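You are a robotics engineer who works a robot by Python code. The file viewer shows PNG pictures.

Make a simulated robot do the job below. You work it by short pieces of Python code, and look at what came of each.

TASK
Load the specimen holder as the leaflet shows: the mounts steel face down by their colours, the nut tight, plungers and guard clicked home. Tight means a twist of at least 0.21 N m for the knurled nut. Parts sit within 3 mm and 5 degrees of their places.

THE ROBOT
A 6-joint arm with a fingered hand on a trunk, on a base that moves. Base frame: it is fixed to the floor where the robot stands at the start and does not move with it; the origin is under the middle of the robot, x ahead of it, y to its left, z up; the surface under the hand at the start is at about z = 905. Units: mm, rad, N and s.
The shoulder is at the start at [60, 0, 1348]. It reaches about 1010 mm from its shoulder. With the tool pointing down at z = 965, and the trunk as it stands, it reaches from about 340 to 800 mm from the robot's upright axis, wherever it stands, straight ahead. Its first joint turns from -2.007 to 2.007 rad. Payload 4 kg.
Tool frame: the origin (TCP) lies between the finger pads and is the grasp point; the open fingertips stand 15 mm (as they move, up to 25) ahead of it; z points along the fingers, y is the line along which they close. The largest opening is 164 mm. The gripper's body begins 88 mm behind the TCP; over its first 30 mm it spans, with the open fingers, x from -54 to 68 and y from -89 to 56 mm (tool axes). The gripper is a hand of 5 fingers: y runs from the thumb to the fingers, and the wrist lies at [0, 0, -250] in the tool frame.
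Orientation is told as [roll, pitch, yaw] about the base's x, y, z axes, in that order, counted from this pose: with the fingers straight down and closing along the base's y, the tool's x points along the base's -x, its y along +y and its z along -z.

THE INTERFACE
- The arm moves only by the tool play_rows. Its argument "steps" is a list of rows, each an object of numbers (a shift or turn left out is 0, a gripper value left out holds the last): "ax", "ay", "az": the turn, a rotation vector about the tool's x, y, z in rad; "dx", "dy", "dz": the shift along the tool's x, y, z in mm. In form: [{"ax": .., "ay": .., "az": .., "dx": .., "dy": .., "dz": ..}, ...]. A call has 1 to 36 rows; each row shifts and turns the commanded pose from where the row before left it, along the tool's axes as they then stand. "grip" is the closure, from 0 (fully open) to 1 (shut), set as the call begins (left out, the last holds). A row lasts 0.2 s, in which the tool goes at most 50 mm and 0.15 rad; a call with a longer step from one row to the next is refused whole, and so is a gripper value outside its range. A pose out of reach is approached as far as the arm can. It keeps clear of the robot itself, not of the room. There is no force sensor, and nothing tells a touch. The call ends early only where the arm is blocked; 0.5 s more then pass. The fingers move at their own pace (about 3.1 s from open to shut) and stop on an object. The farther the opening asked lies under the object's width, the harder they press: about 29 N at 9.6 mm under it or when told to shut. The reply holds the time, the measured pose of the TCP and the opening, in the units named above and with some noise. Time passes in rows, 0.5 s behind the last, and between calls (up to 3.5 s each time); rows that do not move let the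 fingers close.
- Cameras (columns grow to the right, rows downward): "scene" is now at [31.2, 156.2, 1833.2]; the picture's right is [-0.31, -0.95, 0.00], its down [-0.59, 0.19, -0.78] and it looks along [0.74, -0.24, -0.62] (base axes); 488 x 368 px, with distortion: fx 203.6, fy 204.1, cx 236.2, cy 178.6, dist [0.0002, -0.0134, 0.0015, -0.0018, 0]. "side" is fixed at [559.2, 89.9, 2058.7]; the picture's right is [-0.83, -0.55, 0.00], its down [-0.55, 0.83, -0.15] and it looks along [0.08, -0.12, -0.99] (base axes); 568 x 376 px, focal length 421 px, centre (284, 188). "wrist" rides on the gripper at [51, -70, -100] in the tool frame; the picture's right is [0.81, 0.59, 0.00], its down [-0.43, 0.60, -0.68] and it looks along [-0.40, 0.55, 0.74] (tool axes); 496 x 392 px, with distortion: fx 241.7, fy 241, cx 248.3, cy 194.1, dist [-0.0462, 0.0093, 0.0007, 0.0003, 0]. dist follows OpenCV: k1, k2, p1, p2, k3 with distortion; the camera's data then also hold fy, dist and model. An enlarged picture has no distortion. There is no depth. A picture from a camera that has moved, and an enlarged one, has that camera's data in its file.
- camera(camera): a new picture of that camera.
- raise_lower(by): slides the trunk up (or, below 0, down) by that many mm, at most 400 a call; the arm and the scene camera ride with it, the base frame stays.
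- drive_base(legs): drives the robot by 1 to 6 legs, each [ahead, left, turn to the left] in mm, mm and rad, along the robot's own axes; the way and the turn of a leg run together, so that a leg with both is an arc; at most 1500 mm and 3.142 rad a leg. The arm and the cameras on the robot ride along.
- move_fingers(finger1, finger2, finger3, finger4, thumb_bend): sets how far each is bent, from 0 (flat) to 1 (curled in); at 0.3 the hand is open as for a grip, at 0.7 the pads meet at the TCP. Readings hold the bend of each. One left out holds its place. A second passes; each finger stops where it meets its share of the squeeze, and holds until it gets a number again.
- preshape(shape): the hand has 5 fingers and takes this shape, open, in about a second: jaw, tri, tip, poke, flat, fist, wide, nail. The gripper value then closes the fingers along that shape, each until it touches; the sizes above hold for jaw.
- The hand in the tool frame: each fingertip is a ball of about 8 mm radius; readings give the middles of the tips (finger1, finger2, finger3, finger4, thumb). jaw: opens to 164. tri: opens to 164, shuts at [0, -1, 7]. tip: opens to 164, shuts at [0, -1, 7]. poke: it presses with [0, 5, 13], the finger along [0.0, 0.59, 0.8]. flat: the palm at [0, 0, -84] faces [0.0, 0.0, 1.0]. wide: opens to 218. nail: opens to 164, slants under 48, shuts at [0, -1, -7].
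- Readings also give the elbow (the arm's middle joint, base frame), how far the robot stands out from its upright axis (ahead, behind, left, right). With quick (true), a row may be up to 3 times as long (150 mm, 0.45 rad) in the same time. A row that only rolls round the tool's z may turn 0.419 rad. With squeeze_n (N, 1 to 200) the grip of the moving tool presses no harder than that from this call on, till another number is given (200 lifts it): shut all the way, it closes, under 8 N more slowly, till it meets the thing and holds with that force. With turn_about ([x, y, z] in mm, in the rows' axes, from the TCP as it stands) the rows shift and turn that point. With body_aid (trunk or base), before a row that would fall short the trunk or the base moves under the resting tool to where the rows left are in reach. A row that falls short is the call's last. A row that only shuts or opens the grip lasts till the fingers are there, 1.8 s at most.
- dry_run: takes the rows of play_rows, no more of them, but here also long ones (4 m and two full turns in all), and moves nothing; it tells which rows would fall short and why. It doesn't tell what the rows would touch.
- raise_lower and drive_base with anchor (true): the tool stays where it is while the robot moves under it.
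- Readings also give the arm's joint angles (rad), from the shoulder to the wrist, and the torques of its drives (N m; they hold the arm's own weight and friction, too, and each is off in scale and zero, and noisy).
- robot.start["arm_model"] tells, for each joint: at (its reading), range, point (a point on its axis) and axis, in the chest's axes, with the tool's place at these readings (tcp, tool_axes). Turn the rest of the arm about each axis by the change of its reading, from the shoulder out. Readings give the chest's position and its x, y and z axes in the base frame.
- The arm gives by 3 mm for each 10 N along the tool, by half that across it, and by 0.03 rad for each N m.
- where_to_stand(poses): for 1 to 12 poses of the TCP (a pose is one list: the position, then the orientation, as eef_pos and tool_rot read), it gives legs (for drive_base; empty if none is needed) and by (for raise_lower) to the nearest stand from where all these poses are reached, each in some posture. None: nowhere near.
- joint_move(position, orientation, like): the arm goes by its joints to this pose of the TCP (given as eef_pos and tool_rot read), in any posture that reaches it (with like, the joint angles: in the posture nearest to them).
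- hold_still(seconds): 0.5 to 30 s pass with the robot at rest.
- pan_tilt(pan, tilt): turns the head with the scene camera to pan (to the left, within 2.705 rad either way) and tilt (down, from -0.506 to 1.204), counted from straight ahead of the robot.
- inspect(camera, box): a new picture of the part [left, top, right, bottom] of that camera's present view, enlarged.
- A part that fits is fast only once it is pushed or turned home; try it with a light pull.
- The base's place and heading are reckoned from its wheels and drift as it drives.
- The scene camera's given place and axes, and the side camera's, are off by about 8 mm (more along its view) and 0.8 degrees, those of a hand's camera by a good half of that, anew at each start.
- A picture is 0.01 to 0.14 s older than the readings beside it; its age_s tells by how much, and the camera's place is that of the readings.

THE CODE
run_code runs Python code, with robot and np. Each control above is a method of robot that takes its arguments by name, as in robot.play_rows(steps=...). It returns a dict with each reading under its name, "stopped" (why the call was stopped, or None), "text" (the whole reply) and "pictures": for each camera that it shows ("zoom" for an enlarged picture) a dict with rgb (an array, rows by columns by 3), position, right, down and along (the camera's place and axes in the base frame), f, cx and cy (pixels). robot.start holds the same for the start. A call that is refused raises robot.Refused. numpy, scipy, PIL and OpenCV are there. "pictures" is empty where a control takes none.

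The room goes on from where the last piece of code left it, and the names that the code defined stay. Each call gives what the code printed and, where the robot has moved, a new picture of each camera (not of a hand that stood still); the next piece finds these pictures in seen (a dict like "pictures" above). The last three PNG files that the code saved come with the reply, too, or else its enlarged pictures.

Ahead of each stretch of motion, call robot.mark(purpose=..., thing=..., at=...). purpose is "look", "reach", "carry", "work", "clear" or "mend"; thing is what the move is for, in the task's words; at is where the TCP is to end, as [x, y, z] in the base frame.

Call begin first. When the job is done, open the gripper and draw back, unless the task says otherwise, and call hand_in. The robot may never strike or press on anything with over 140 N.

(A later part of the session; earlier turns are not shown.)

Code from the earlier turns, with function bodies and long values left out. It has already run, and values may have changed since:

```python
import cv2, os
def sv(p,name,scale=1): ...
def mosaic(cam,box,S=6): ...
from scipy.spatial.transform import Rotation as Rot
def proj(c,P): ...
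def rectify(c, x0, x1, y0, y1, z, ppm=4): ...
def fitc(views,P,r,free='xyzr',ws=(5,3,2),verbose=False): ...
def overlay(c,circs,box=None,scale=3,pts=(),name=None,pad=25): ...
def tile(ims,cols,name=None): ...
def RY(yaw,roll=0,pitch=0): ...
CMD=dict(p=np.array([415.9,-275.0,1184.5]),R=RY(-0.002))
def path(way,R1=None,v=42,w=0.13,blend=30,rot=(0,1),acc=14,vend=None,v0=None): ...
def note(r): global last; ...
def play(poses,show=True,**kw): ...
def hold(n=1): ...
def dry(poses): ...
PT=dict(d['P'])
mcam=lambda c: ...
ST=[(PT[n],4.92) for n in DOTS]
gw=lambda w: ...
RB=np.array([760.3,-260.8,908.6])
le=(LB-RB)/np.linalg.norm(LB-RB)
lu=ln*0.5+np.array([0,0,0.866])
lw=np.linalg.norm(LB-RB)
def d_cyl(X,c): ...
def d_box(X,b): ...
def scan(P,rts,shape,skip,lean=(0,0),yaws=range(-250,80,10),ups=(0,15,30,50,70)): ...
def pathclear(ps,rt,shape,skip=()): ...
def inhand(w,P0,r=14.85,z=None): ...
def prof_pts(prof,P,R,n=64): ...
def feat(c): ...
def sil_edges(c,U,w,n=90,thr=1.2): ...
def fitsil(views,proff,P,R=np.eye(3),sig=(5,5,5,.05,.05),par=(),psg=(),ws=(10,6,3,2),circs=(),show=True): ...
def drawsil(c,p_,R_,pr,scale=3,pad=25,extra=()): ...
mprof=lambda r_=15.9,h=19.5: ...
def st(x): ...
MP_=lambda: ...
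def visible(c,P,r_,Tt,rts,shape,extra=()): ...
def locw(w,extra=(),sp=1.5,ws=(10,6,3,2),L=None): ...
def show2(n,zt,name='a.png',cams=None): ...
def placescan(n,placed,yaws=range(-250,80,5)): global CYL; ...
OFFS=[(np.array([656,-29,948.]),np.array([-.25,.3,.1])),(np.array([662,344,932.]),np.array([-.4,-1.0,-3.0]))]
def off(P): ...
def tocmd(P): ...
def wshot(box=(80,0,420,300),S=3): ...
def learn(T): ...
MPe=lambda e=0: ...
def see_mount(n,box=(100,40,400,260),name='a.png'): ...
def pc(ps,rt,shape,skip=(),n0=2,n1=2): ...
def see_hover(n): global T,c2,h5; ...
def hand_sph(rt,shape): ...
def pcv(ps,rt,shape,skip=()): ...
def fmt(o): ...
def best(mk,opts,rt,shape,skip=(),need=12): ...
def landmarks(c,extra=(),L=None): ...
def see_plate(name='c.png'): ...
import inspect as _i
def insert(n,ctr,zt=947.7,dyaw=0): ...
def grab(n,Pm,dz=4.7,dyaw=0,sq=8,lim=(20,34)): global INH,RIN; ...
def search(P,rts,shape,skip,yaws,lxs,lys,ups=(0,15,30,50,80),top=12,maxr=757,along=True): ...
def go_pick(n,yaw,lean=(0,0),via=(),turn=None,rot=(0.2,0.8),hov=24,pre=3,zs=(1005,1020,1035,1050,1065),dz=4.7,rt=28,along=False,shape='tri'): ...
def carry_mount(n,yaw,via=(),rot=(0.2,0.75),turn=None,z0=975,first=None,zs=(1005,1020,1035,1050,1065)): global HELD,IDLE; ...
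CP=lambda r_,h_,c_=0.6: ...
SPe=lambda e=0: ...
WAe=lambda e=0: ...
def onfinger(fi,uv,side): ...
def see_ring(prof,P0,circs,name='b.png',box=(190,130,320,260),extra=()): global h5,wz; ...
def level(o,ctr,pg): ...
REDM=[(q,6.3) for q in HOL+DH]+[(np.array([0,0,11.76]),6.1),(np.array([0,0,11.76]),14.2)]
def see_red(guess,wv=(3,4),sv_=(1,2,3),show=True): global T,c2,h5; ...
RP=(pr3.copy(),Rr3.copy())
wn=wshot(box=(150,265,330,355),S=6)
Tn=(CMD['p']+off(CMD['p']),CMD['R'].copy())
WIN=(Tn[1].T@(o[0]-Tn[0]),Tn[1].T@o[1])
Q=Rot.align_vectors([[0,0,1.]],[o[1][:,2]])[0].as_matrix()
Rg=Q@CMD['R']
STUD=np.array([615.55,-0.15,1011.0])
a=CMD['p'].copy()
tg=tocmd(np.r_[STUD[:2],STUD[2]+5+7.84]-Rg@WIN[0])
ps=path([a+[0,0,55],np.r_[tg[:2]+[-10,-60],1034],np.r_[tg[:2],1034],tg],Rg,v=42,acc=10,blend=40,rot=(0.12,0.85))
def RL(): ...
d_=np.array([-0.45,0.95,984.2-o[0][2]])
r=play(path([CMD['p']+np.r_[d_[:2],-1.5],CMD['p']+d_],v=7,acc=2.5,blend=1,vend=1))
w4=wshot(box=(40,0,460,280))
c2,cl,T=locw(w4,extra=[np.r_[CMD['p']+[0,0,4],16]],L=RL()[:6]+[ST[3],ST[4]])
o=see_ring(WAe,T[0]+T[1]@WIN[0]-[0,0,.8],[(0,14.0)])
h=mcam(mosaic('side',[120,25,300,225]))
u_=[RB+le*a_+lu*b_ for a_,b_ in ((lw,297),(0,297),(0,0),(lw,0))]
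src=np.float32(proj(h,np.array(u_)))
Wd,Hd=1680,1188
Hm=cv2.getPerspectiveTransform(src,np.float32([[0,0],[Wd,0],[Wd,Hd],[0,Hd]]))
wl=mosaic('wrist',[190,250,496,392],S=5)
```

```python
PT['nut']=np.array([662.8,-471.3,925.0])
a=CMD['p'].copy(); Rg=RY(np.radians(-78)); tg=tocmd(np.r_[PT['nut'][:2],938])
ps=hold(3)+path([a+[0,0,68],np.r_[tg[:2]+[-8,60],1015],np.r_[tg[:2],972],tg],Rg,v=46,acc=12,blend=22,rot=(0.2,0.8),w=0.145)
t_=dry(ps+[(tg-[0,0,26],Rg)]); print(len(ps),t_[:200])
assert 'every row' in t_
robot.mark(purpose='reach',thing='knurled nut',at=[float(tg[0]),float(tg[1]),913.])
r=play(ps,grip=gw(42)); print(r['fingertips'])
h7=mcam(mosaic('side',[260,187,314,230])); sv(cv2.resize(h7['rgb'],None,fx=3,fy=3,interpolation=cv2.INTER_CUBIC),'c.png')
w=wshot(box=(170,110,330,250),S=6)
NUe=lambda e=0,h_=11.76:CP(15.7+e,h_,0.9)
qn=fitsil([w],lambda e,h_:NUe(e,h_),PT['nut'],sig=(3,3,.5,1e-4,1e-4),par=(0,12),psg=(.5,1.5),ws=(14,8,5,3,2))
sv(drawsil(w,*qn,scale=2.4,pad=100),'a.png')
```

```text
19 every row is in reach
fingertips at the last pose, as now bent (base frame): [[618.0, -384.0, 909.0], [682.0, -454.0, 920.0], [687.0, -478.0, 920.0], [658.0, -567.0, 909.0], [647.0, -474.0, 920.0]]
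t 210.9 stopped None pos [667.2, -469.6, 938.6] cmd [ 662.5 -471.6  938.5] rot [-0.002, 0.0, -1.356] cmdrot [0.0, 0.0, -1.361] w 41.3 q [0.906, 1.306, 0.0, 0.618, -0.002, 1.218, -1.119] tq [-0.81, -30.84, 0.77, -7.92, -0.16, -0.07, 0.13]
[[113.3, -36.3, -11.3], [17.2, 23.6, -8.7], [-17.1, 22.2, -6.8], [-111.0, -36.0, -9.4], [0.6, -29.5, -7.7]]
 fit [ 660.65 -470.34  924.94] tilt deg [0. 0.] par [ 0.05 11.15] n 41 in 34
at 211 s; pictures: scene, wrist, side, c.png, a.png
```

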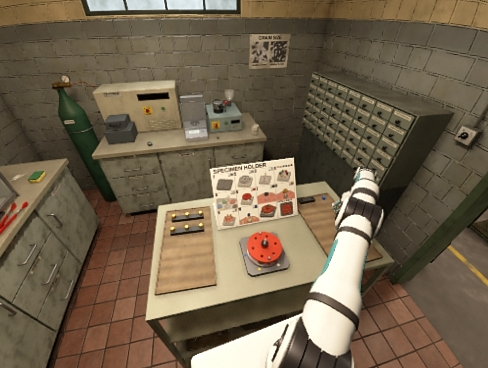

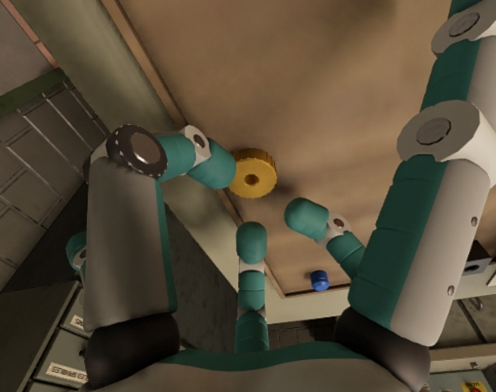

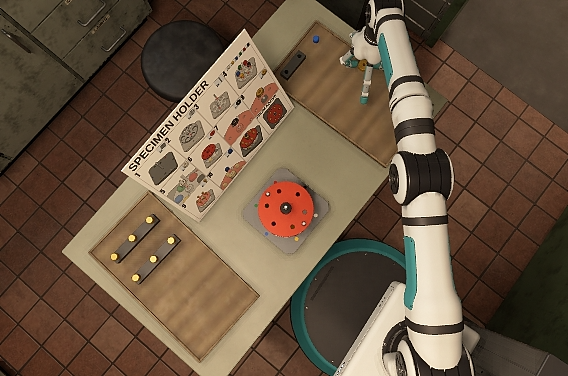

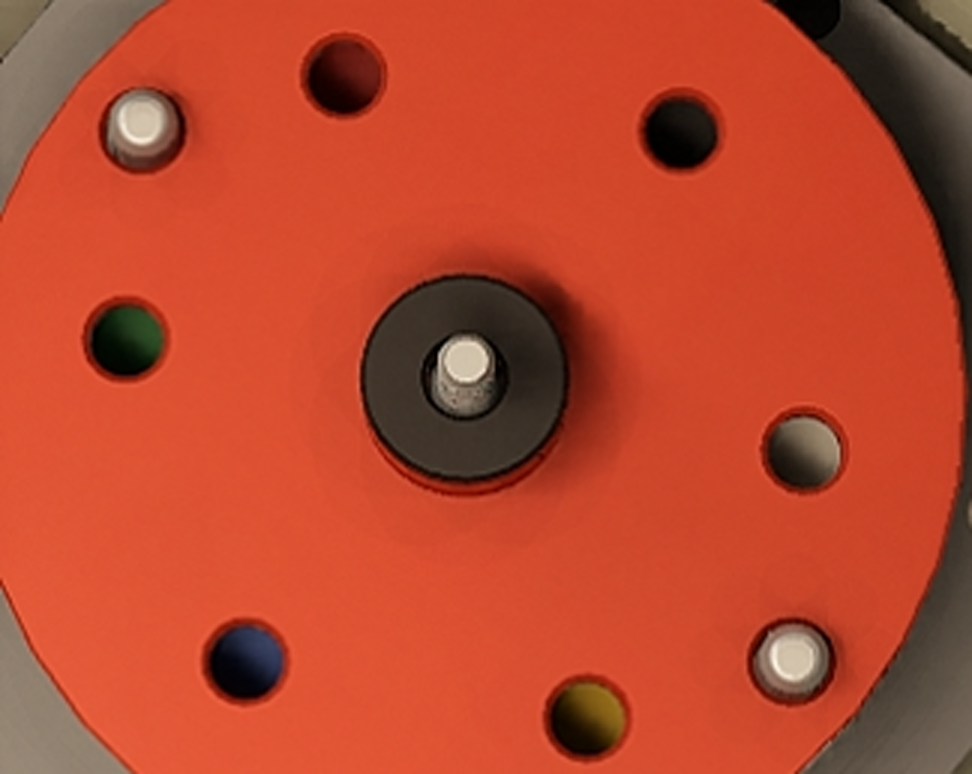

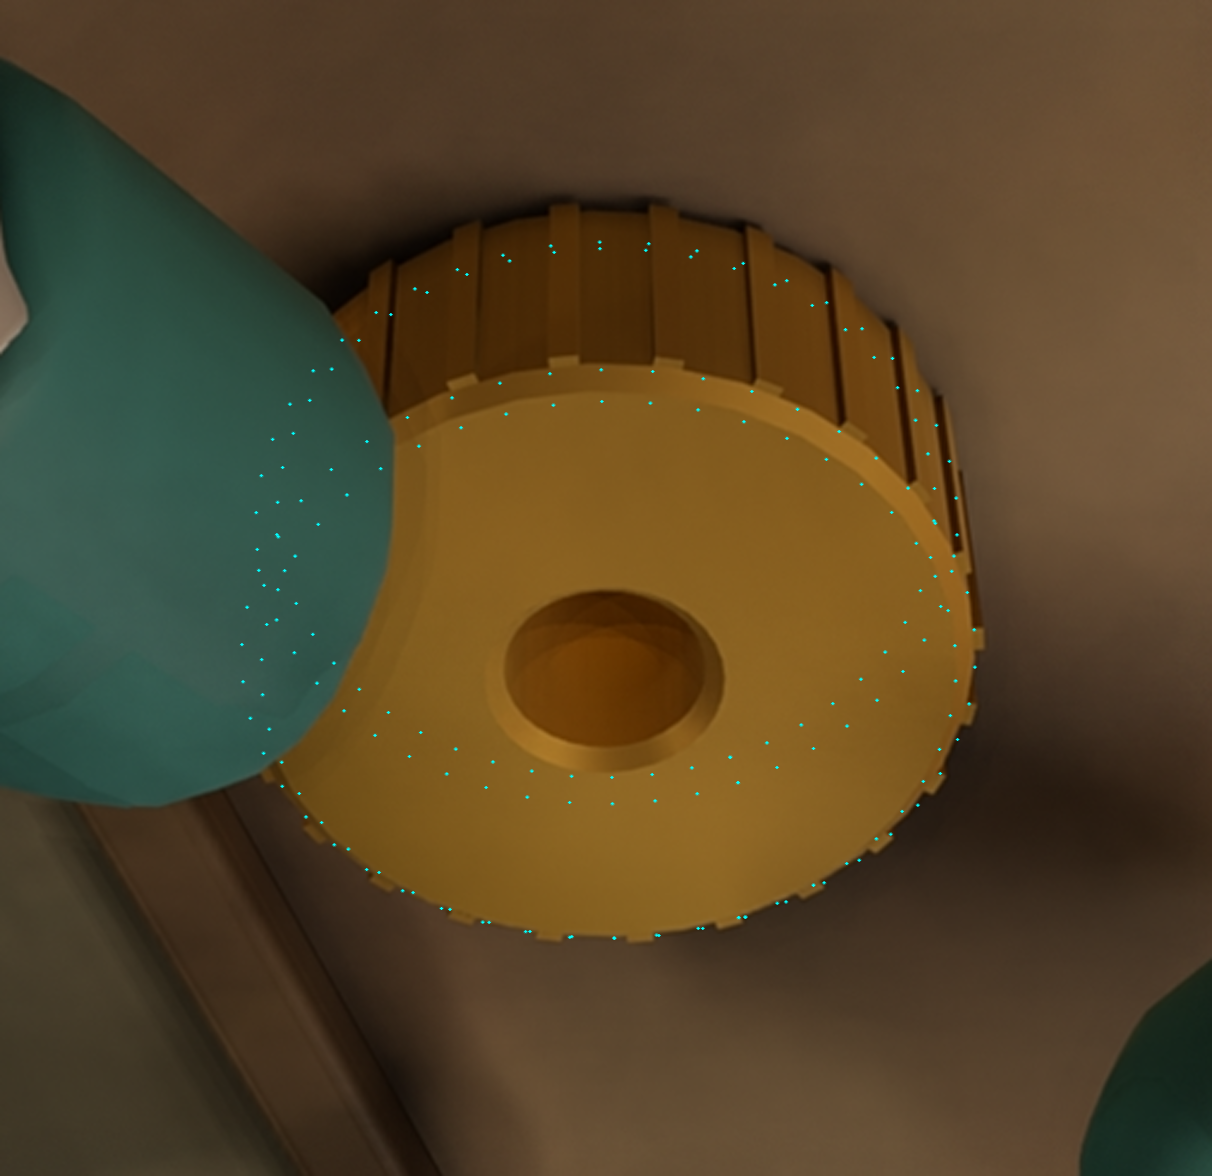

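```python
for z0 in (925,926):
    x=fitc([w],np.r_[660.4,-470.2,z0],14.95,free='xyr',ws=(10,5,3,2)); y=fitc([w],x[:3],5.1,free='xyr',ws=(6,3,2)); print(x,y)
qn=fitsil([w],lambda e,h_:NUe(e,h_),np.r_[x[:2],926],sig=(3,3,.05,1e-4,1e-4),par=(0,13.7),psg=(.5,1.5),ws=(8,5,3,2),circs=[(0,x[3]),(0,y[3])])
sv(drawsil(w,*qn,scale=2.4,pad=60),'a.png')
```

```text
[ 660.29 -470.35  925.     14.99] [ 660.31 -470.35  925.      5.1 ]
[ 659.53 -470.02  926.     14.86] [ 659.55 -470.03  926.      5.05]
 fit [ 659.55 -470.02  926.  ] tilt deg [-0. -0.] par [ 0.12 12.91] n 128 in 107
at 211 s; pictures: a.png
```

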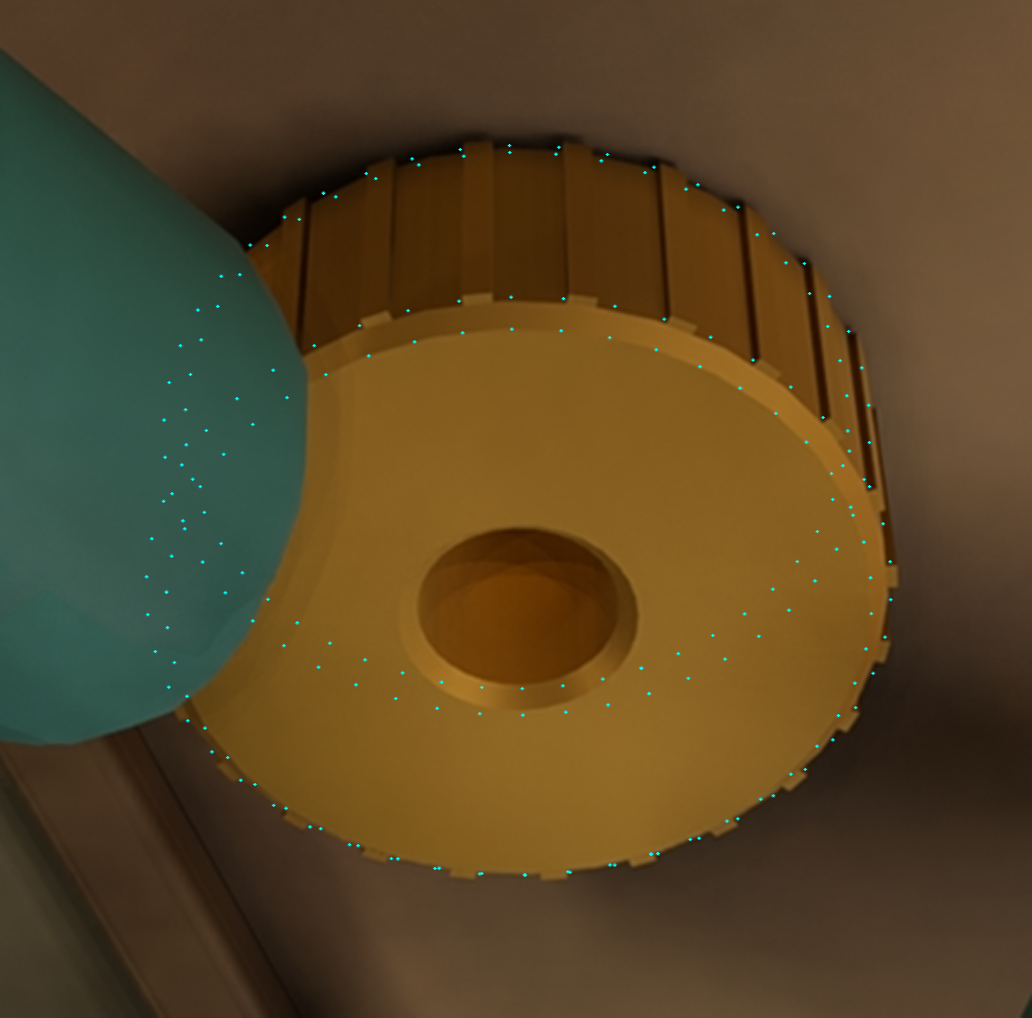

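```python
NUe=lambda e=0:CP(15.72+e,13.0,0.85)
PT['nut']=np.array([659.7,-470.1,925.8])
tg=tocmd(np.r_[PT['nut'][:2],914.0]); OFFS.append((np.r_[PT['nut'][:2],938],off(CMD['p'])))
r=play(path([tg+[0,0,13],tg],v=8,acc=3,blend=3,vend=1)); print(r['fingertips']); assert r['stopped'] is None
r=play(hold(1),grip=1.0,squeeze_n=8); print(r['fingertips']); assert r['stopped'] is None and 24<r['grip_width']<35
robot.mark(purpose='carry',thing='knurled nut',at=[615.6,-0.2,1011.])
a=CMD['p'].copy(); Rg=RY(np.radians(58))
up=[(a+[0,0,z],CMD['R']) for z in (5,13,22)]; CMD['p']=up[-1][0]
tg=tocmd(np.r_[STUD[:2],STUD[2]+6.5])
ps=path([a+[-5,10,80],np.r_[tg[:2]+[5,-70],1036],np.r_[tg[:2],1036],tg],Rg,v=44,acc=12,blend=40,rot=(0.1,0.9),w=0.145,v0=12)
CMD['p']=a; ps=up+ps; t_=dry(ps); print(len(ps),t_[:200]); assert 'every row' in t_
r=play(ps); print(r['fingertips']); assert r['stopped'] is None
def LM(): return RL()[:6]+ST
def lm_vis(c,extra):
    out=[]
    for q in LM():
        if q[0][2]<930:   # a dot: hidden by the red plate?
            d_=c['position']-q[0]; X=q[0]+d_*((957-q[0][2])/d_[2]); X2=q[0]+d_*((964-q[0][2])/d_[2]); X3=q[0]+d_*((930-q[0][2])/d_[2])
            if min(np.linalg.norm((x_-STUD)[:2]) for x_ in (X,X2,X3))<76: continue
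        out.append(q)
    return out
def locp(extra=(),box=(40,0,460,280),name='a.png'):
    global w4,c2,T
    w4=wshot(box=box); c2,cl,T=locw(w4,extra=extra,L=lm_vis(w4,extra))
    if name: overlay(c2,cl,box=[0,0,2000,2000],scale=1,name=name)
locp([np.r_[CMD['p']+[0,0,5],18]])
o=see_ring(NUe,T[0]+[0,0,11.8],[(0,14.87),(0,5.07)])
print('bottom centre off stud',(o[0]-o[1][:,2]*13)-STUD)
```

```text
t 212.4 stopped None pos [665.6, -468.4, 913.9] cmd [ 659.4 -470.4  914.5] rot [-0.002, 0.0, -1.356] cmdrot [0.0, 0.0, -1.361] w 41.3 q [0.908, 1.333, 0.0, 0.627, -0.002, 1.18, -1.121] tq [-0.36, -30.98, 0.74, -8.13, -0.13, 0.03, 0.05]
[[113.3, -36.3, -11.3], [17.2, 23.6, -8.7], [-17.1, 22.2, -6.8], [-111.0, -36.0, -9.4], [0.6, -29.5, -7.7]]
t 213.5 stopped None pos [666.1, -469.0, 913.7] cmd [ 659.4 -470.4  914.5] rot [-0.002, 0.0, -1.356] cmdrot [0.0, 0.0, -1.361] w 29.3 q [0.908, 1.335, 0.0, 0.627, -0.002, 1.18, -1.121] tq [-0.56, -31.44, 0.71, -7.77, -0.15, -0.1, 0.06]
[[108.5, -35.1, -8.1], [13.5, 17.8, -8.5], [-13.5, 18.1, -7.1], [-109.0, -34.9, -6.4], [0.2, -21.8, -7.2]]
25 every row is in reach
fingertips at the last pose, as now bent (base frame): [[590.0, -110.0, 1024.0], [595.0, 0.0, 1024.0], [609.0, 22.0, 1024.0], [704.0, 76.0, 1023.0], [636.0, -10.0, 1024.0]]
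t 219.6 stopped None pos [618.7, 0.6, 1014.9] cmd [ 615.    -0.5 1017.7] rot [0.002, -0.002, 1.017] cmdrot [0.0, 0.0, 1.012] w 28.1 q [0.278, 0.319, 0.0, 2.162, 0.003, 0.66, -2.868] tq [-0.39, -16.79, 0.82, -5.89, -0.14, -0.17, 0.04]
[[89.0, -28.8, 5.0], [11.8, 16.5, -7.5], [-12.9, 17.1, -7.1], [-89.1, -29.0, 5.6], [0.2, -21.8, -7.2]]
 located: shift [ 1.22  0.33 -1.97] turn [ 2.65 -1.03  0.15] {0: (20, 1.1), 1: (31, 0.7), 2: (21, 0.8), 3: (31, 0.7), 4: (36, 0.2), 5: (36, 0.3)}
 tool [ 616.86    0.45 1015.73] cmd [ 615.02   -0.5  1017.66] [ 0.53 -2.79  0.15]
 fit [ 617.89   -0.08 1027.84] tilt deg [0.45 0.59] par [-0.02] n 141 in 112
 fit [ 617.79    0.17 1027.6 ] tilt deg [0.5  0.45] par [-0.01] n 201 in 172
bottom centre off stud [2.13 0.21 3.6 ]
at 220 s; pictures: scene, wrist, side, a.png, b.png
```

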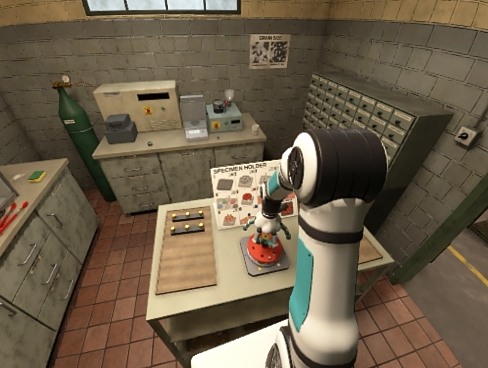

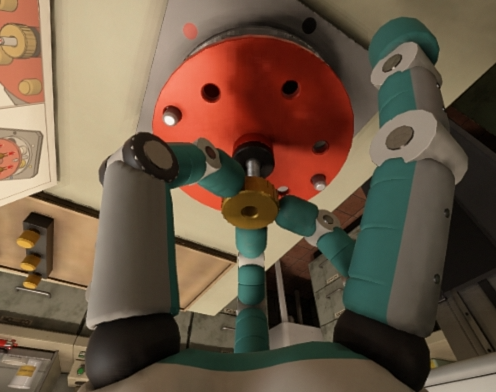

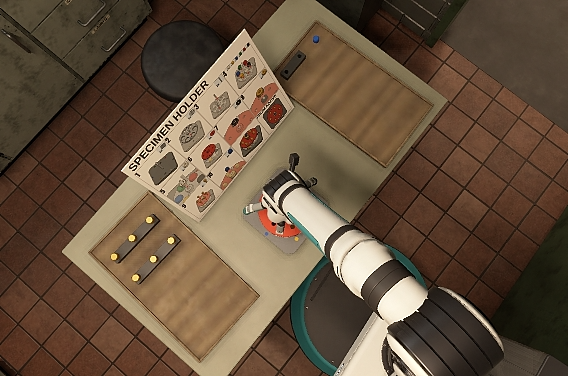

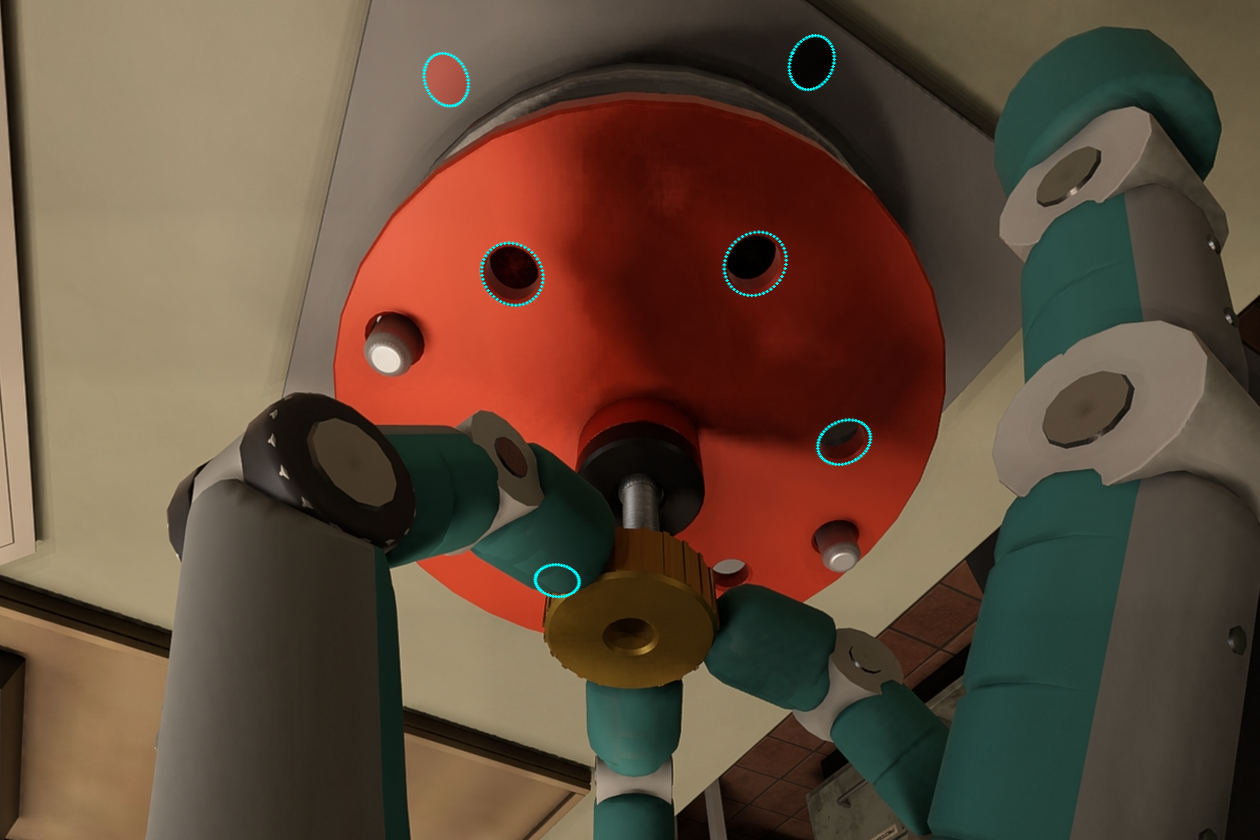

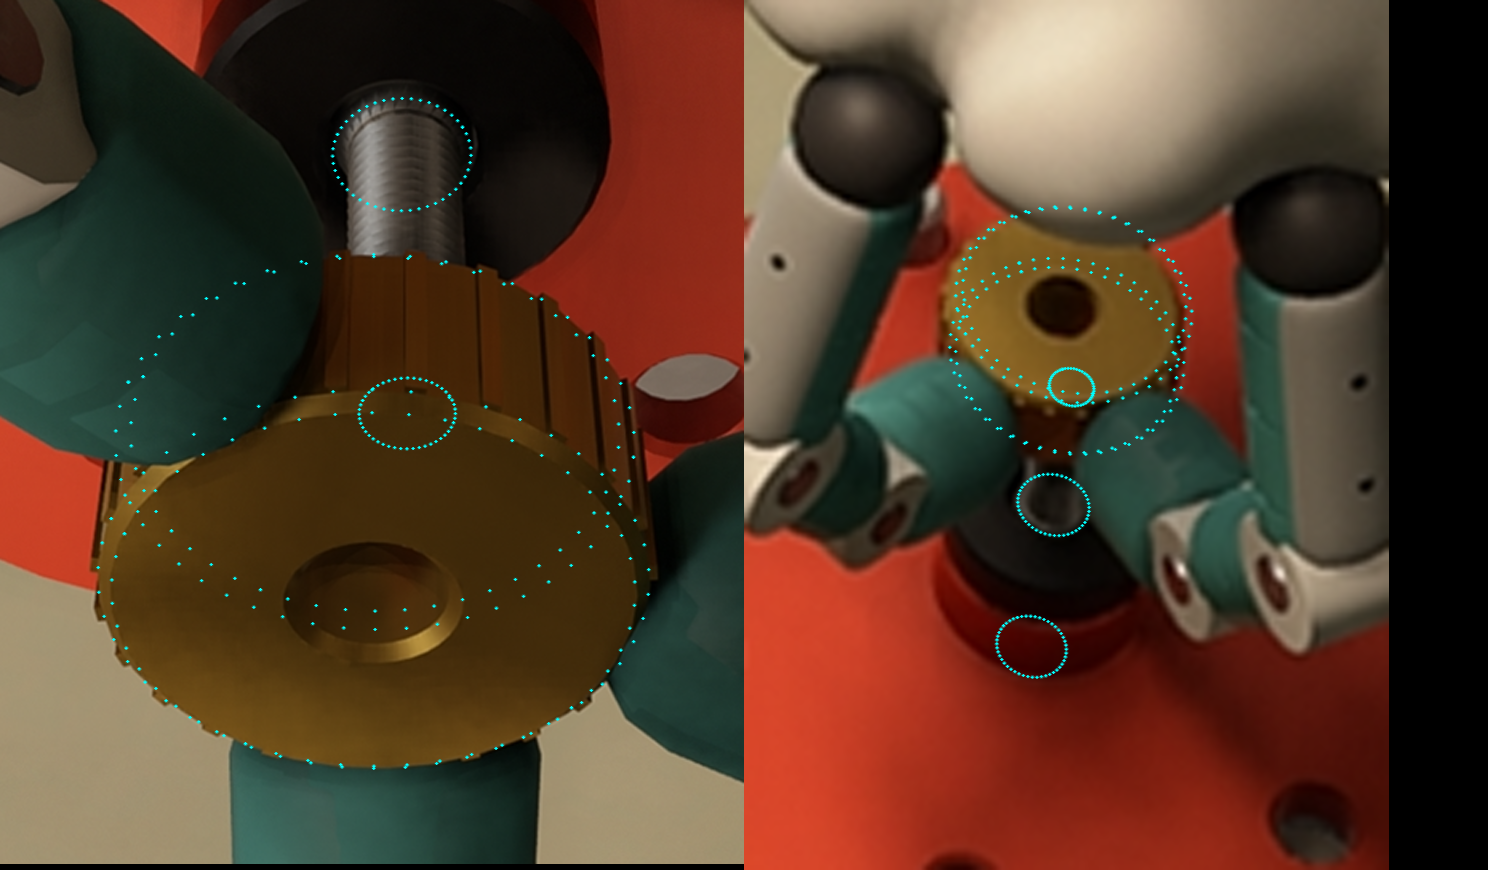

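```python
ax=o[1][:,2]; Q=Rot.align_vectors([[0,0,1.]],[ax])[0].as_matrix()
r=play(path([CMD['p']+[-1.7,-0.65,-3.2]],Q@CMD['R'],v=2,acc=2)); assert r['stopped'] is None
locp([np.r_[CMD['p']+[0,0,5],18]],name=None)
o=see_ring(NUe,T[0]+[.9,-.3,11.8],[(0,14.87),(0,5.07)])
print('bottom centre off stud',(o[0]-o[1][:,2]*13)-STUD)
```

```text
t 220.3 stopped None pos [616.2, 0.6, 1011.6] cmd [ 613.3   -1.1 1014.5] rot [-0.003, -0.011, 1.016] cmdrot [-0.003, -0.011, 1.012] w 28.1 q [0.286, 0.319, 0.0, 2.175, 0.017, 0.641, -2.885] tq [-1.1, -16.82, 0.64, -5.89, -0.05, -0.17, 0.05]
 located: shift [ 0.99 -0.56 -1.35] turn [ 1.17 -1.12 -0.21] {0: (17, 0.9), 1: (33, 0.6), 2: (21, 0.8), 3: (32, 0.6), 4: (36, 0.5), 5: (36, 0.3)}
 tool [ 614.97   -1.23 1013.01] cmd [ 613.32   -1.15 1014.46] [-0.33 -1.59 -0.2 ]
 fit [ 616.04   -1.91 1025.27] tilt deg [-0.04  0.35] par [0.01] n 143 in 110
 fit [ 616.     -1.79 1025.15] tilt deg [-0.08  0.24] par [0.] n 187 in 152
bottom centre off stud [ 0.47 -1.69  1.15]
at 220 s; pictures: scene, wrist, side, b.png
```

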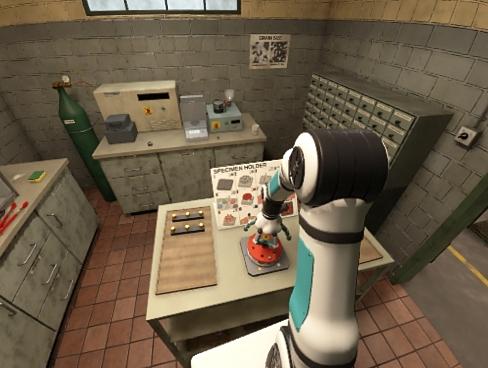

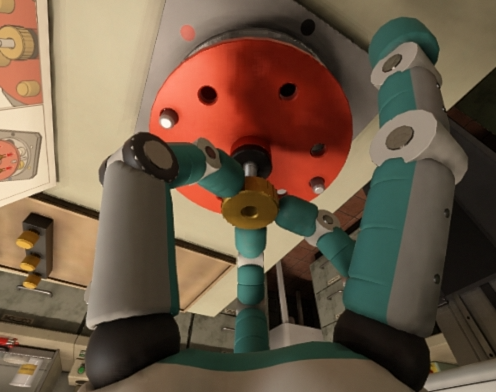

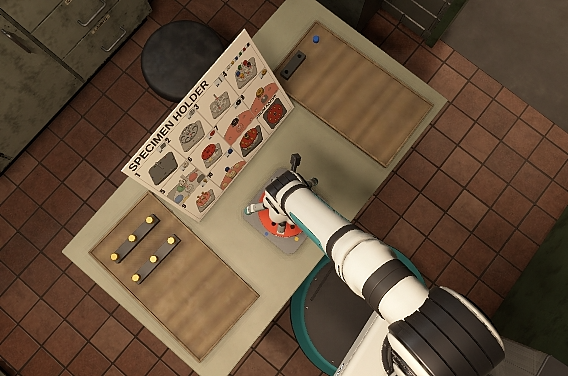

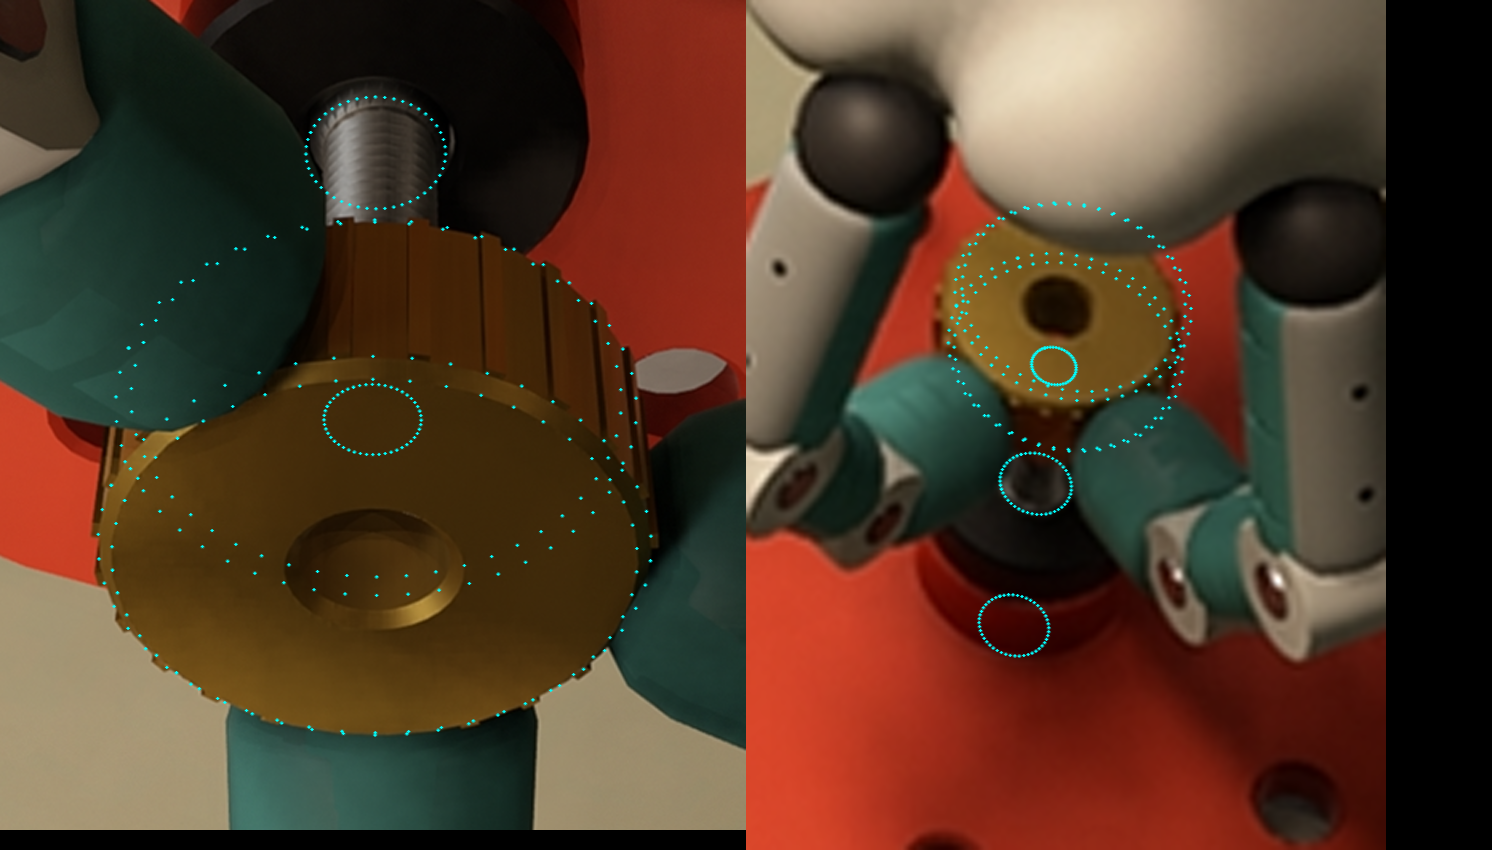

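```python
robot.mark(purpose='work',thing='knurled nut',at=[615.6,-0.2,986.])
r=play(path([CMD['p']+[0,0.2,-4.5]],v=1.6,acc=2)); assert r['stopped'] is None; print(r['fingertips'])
NUe=lambda e=0:CP(15.95+e,13.1,0.85); NC=[(0,15.1),(0,5.14)]
locp([np.r_[CMD['p']+[0,0,5],18]],name=None)
o=see_ring(NUe,T[0]+[.5,.6,10.5],NC)
print('bottom centre off stud',(o[0]-o[1][:,2]*13.1)-STUD, 'top rel tool',o[0]-T[0])
```

```text
t 221.1 stopped None pos [616.8, 0.9, 1008.2] cmd [ 613.3   -0.9 1010. ] rot [-0.005, -0.011, 1.018] cmdrot [-0.003, -0.011, 1.012] w 28.1 q [0.284, 0.326, 0.0, 2.176, 0.016, 0.63, -2.885] tq [-0.55, -16.32, 0.74, -6.04, -0.1, -0.16, 0.03]
[[89.0, -28.8, 5.0], [11.8, 16.5, -7.5], [-12.9, 17.1, -7.1], [-88.7, -29.1, 5.3], [0.2, -21.8, -7.2]]
 located: shift [ 0.94  0.03 -0.89] turn [ 1.89 -1.97  0.55] {0: (16, 0.6), 1: (31, 0.8), 2: (23, 0.9), 3: (32, 0.5), 4: (36, 0.7), 5: (36, 0.3)}
 tool [ 614.94   -0.4  1009.01] cmd [ 613.32   -0.95 1009.96] [-0.66 -2.65  0.56]
 fit [ 615.47    0.21 1019.98] tilt deg [0.01 0.5 ] par [0.01] n 142 in 114
 fit [ 615.49    0.21 1020.  ] tilt deg [-0.16  0.45] par [0.] n 248 in 197
bottom centre off stud [-0.03  0.26 -4.1 ] top rel tool [ 0.55  0.6  10.99]
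at 221 s; pictures: scene, wrist, side, b.png
```

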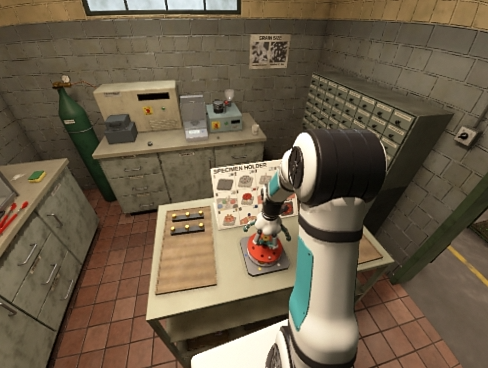

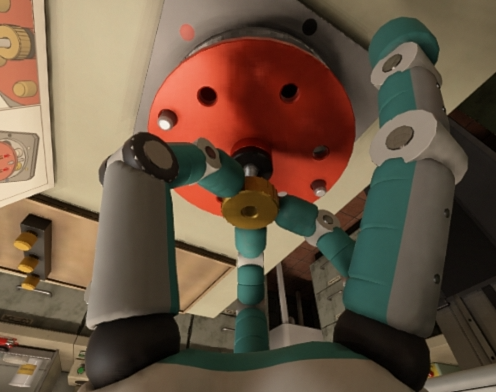

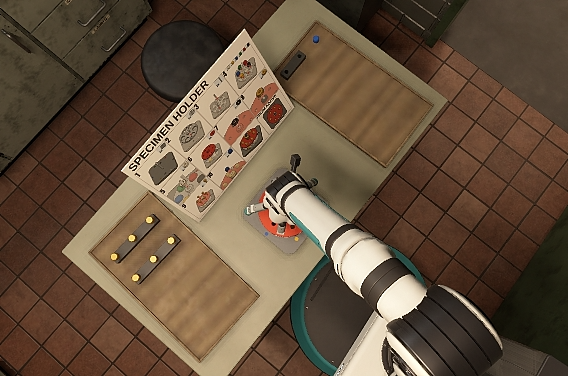

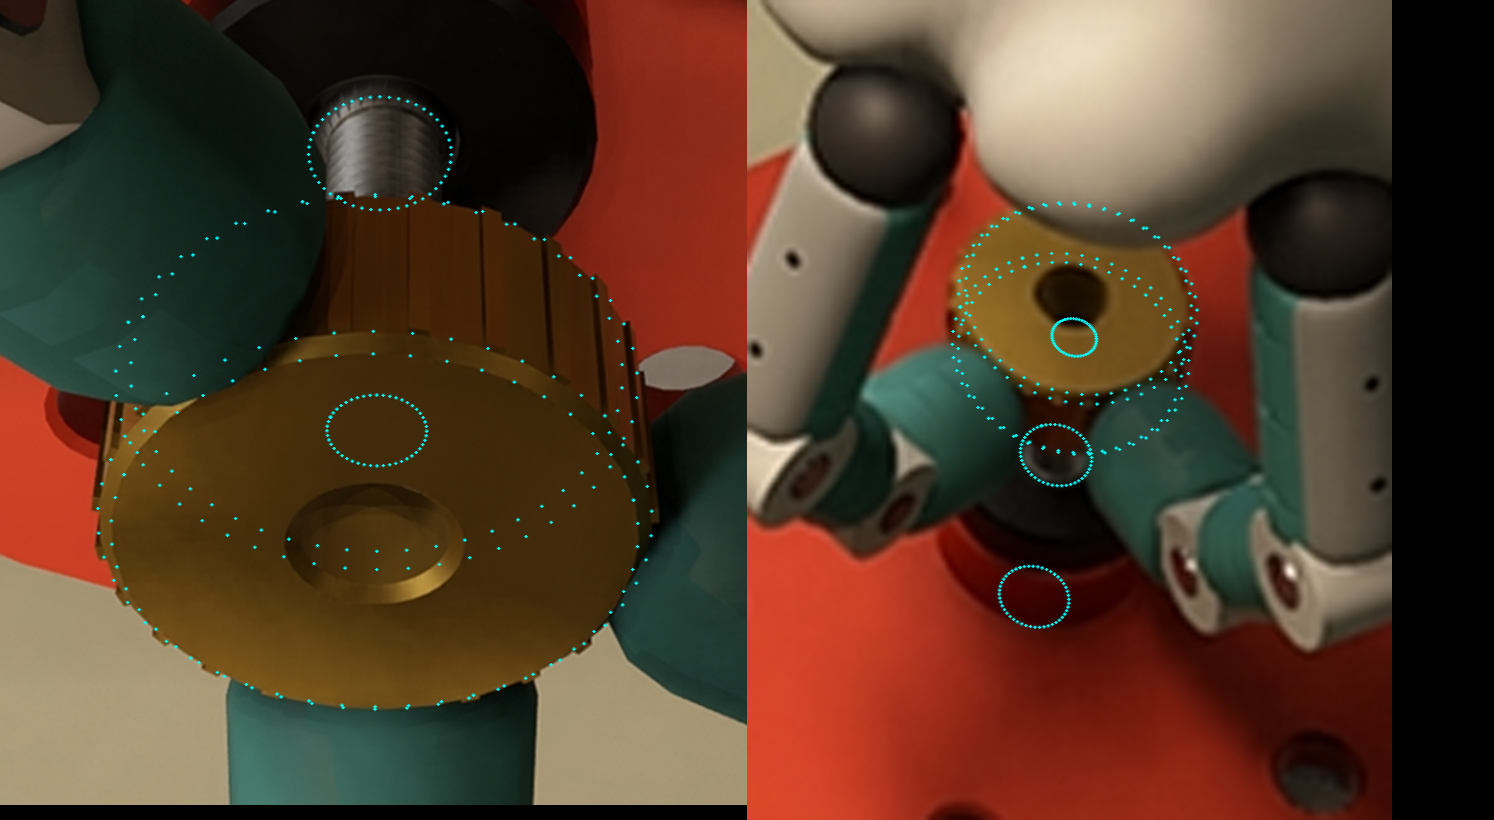

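```python
def nutstate(show=True):
    global o
    locp([np.r_[CMD['p']+[0,0,5],18]],name=None)
    o=see_ring(NUe,T[0]+T[1]@NIN,NC)
    print('nut top',o[0],'rel tool',T[1].T@(o[0]-T[0]),'tool-cmd',T[0]-CMD['p'])
NIN=T[1].T@(o[0]-T[0])
r=play(path([CMD['p']+[0,0,-2.6]],v=1.5,acc=2)); assert r['stopped'] is None; print(r['fingertips'])
nutstate()
```

```text
t 221.8 stopped None pos [616.8, 0.8, 1005.8] cmd [ 613.3   -0.9 1007.4] rot [-0.005, -0.011, 1.018] cmdrot [-0.003, -0.011, 1.012] w 28.1 q [0.284, 0.333, 0.0, 2.176, 0.017, 0.625, -2.887] tq [-0.41, -16.14, 0.79, -6.08, -0.11, -0.17, 0.03]
[[89.0, -28.8, 5.0], [11.8, 16.5, -7.5], [-12.9, 17.1, -7.1], [-88.7, -29.1, 5.3], [0.2, -21.8, -7.2]]
 located: shift [ 0.94 -0.39 -0.63] turn [ 1.89 -1.92  0.85] {0: (20, 0.5), 1: (29, 0.8), 2: (25, 0.7), 3: (33, 0.5), 4: (36, 0.8), 5: (36, 0.2)}
 tool [ 614.9    -0.83 1006.67] cmd [ 613.32   -0.95 1007.36] [-0.63 -2.62  0.85]
 fit [ 615.42   -0.15 1017.57] tilt deg [-0.08  0.31] par [-0.01] n 144 in 111
 fit [ 615.39   -0.03 1017.47] tilt deg [-0.14  0.2 ] par [-0.02] n 269 in 223
nut top [ 615.39   -0.03 1017.47] rel tool [ -1.09  -0.03 -10.78] tool-cmd [ 1.58  0.11 -0.69]
at 222 s; pictures: scene, wrist, side, b.png
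```

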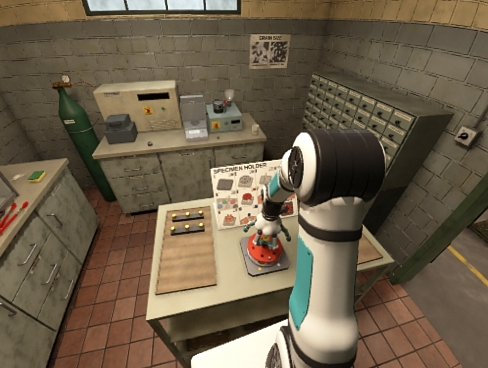

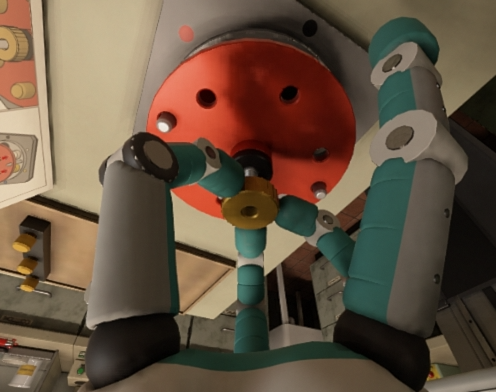

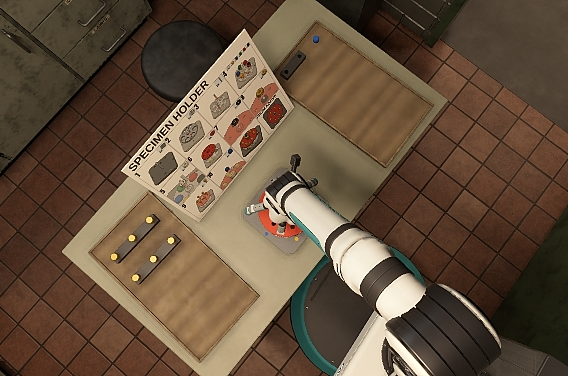

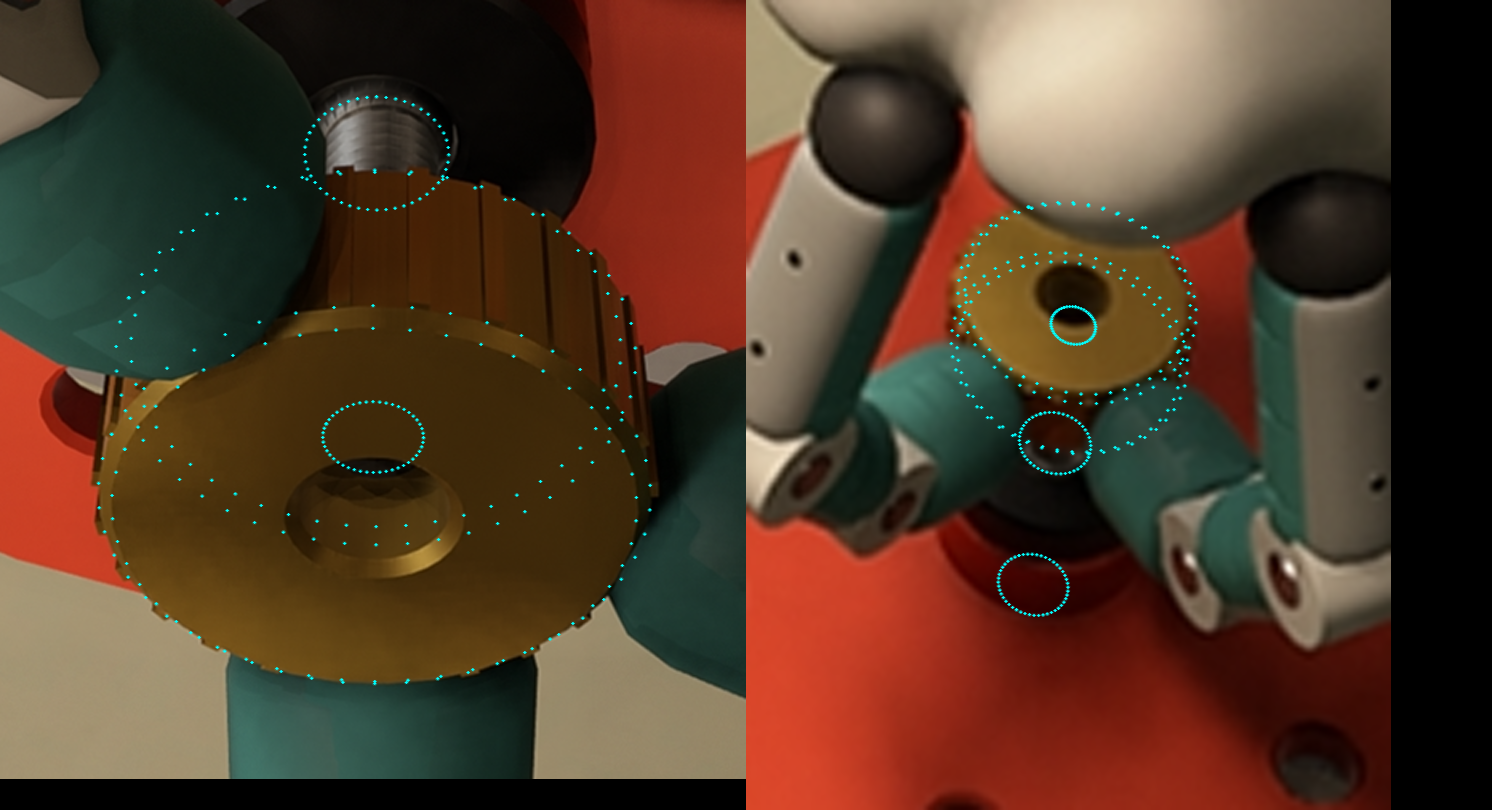

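```python
t0=last['joint torques'][1]
for k in range(5):
    r=play([(CMD['p']+[0,0,-2],CMD['R']),(CMD['p']+[0,0,-4],CMD['R'])]); assert r['stopped'] is None
    print(r['fingertips'][1:3],r['fingertips'][4])
    if r['joint torques'][1]>t0+1.0: break
    t0=r['joint torques'][1]
nutstate()
```

```text
t 222.4 stopped None pos [616.6, 1.3, 1001.7] cmd [ 613.3   -0.9 1003.4] rot [-0.003, -0.011, 1.018] cmdrot [-0.003, -0.011, 1.012] w 28.1 q [0.284, 0.344, 0.0, 2.178, 0.017, 0.613, -2.885] tq [-0.57, -17.11, 0.84, -5.6, -0.04, -0.11, 0.04]
[[11.8, 16.5, -7.5], [-12.9, 17.1, -7.1]] [0.2, -21.8, -7.2]
t 223.3 stopped None pos [616.6, 0.9, 996.4] cmd [613.3  -0.9 999.4] rot [-0.005, -0.011, 1.018] cmdrot [-0.003, -0.011, 1.012] w 28.2 q [0.284, 0.351, 0.0, 2.18, 0.017, 0.602, -2.887] tq [-1.2, -15.91, 0.76, -5.68, -0.11, 0.11, 0.15]
[[11.8, 16.5, -7.5], [-12.9, 17.1, -7.1]] [0.2, -21.8, -7.2]
 located: shift [ 0.03 -0.45 -1.54] turn [ 2.07 -1.99  0.49] {0: (19, 0.4), 1: (24, 1.0), 2: (27, 0.6), 3: (34, 0.5), 4: (36, 1.0), 5: (36, 0.2)}
 tool [614.03  -0.86 997.77] cmd [613.32  -0.95 999.36] [-0.59 -2.81  0.5 ]
 fit [ 614.68   -0.31 1008.82] tilt deg [0.19 0.32] par [0.02] n 126 in 104
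 fit [ 614.65   -0.21 1008.72] tilt deg [0.12 0.2 ] par [0.02] n 250 in 204
nut top [ 614.65   -0.21 1008.72] rel tool [ -1.02  -0.22 -10.93] tool-cmd [ 0.71  0.09 -1.58]
at 223 s; pictures: scene, wrist, side, b.png
```

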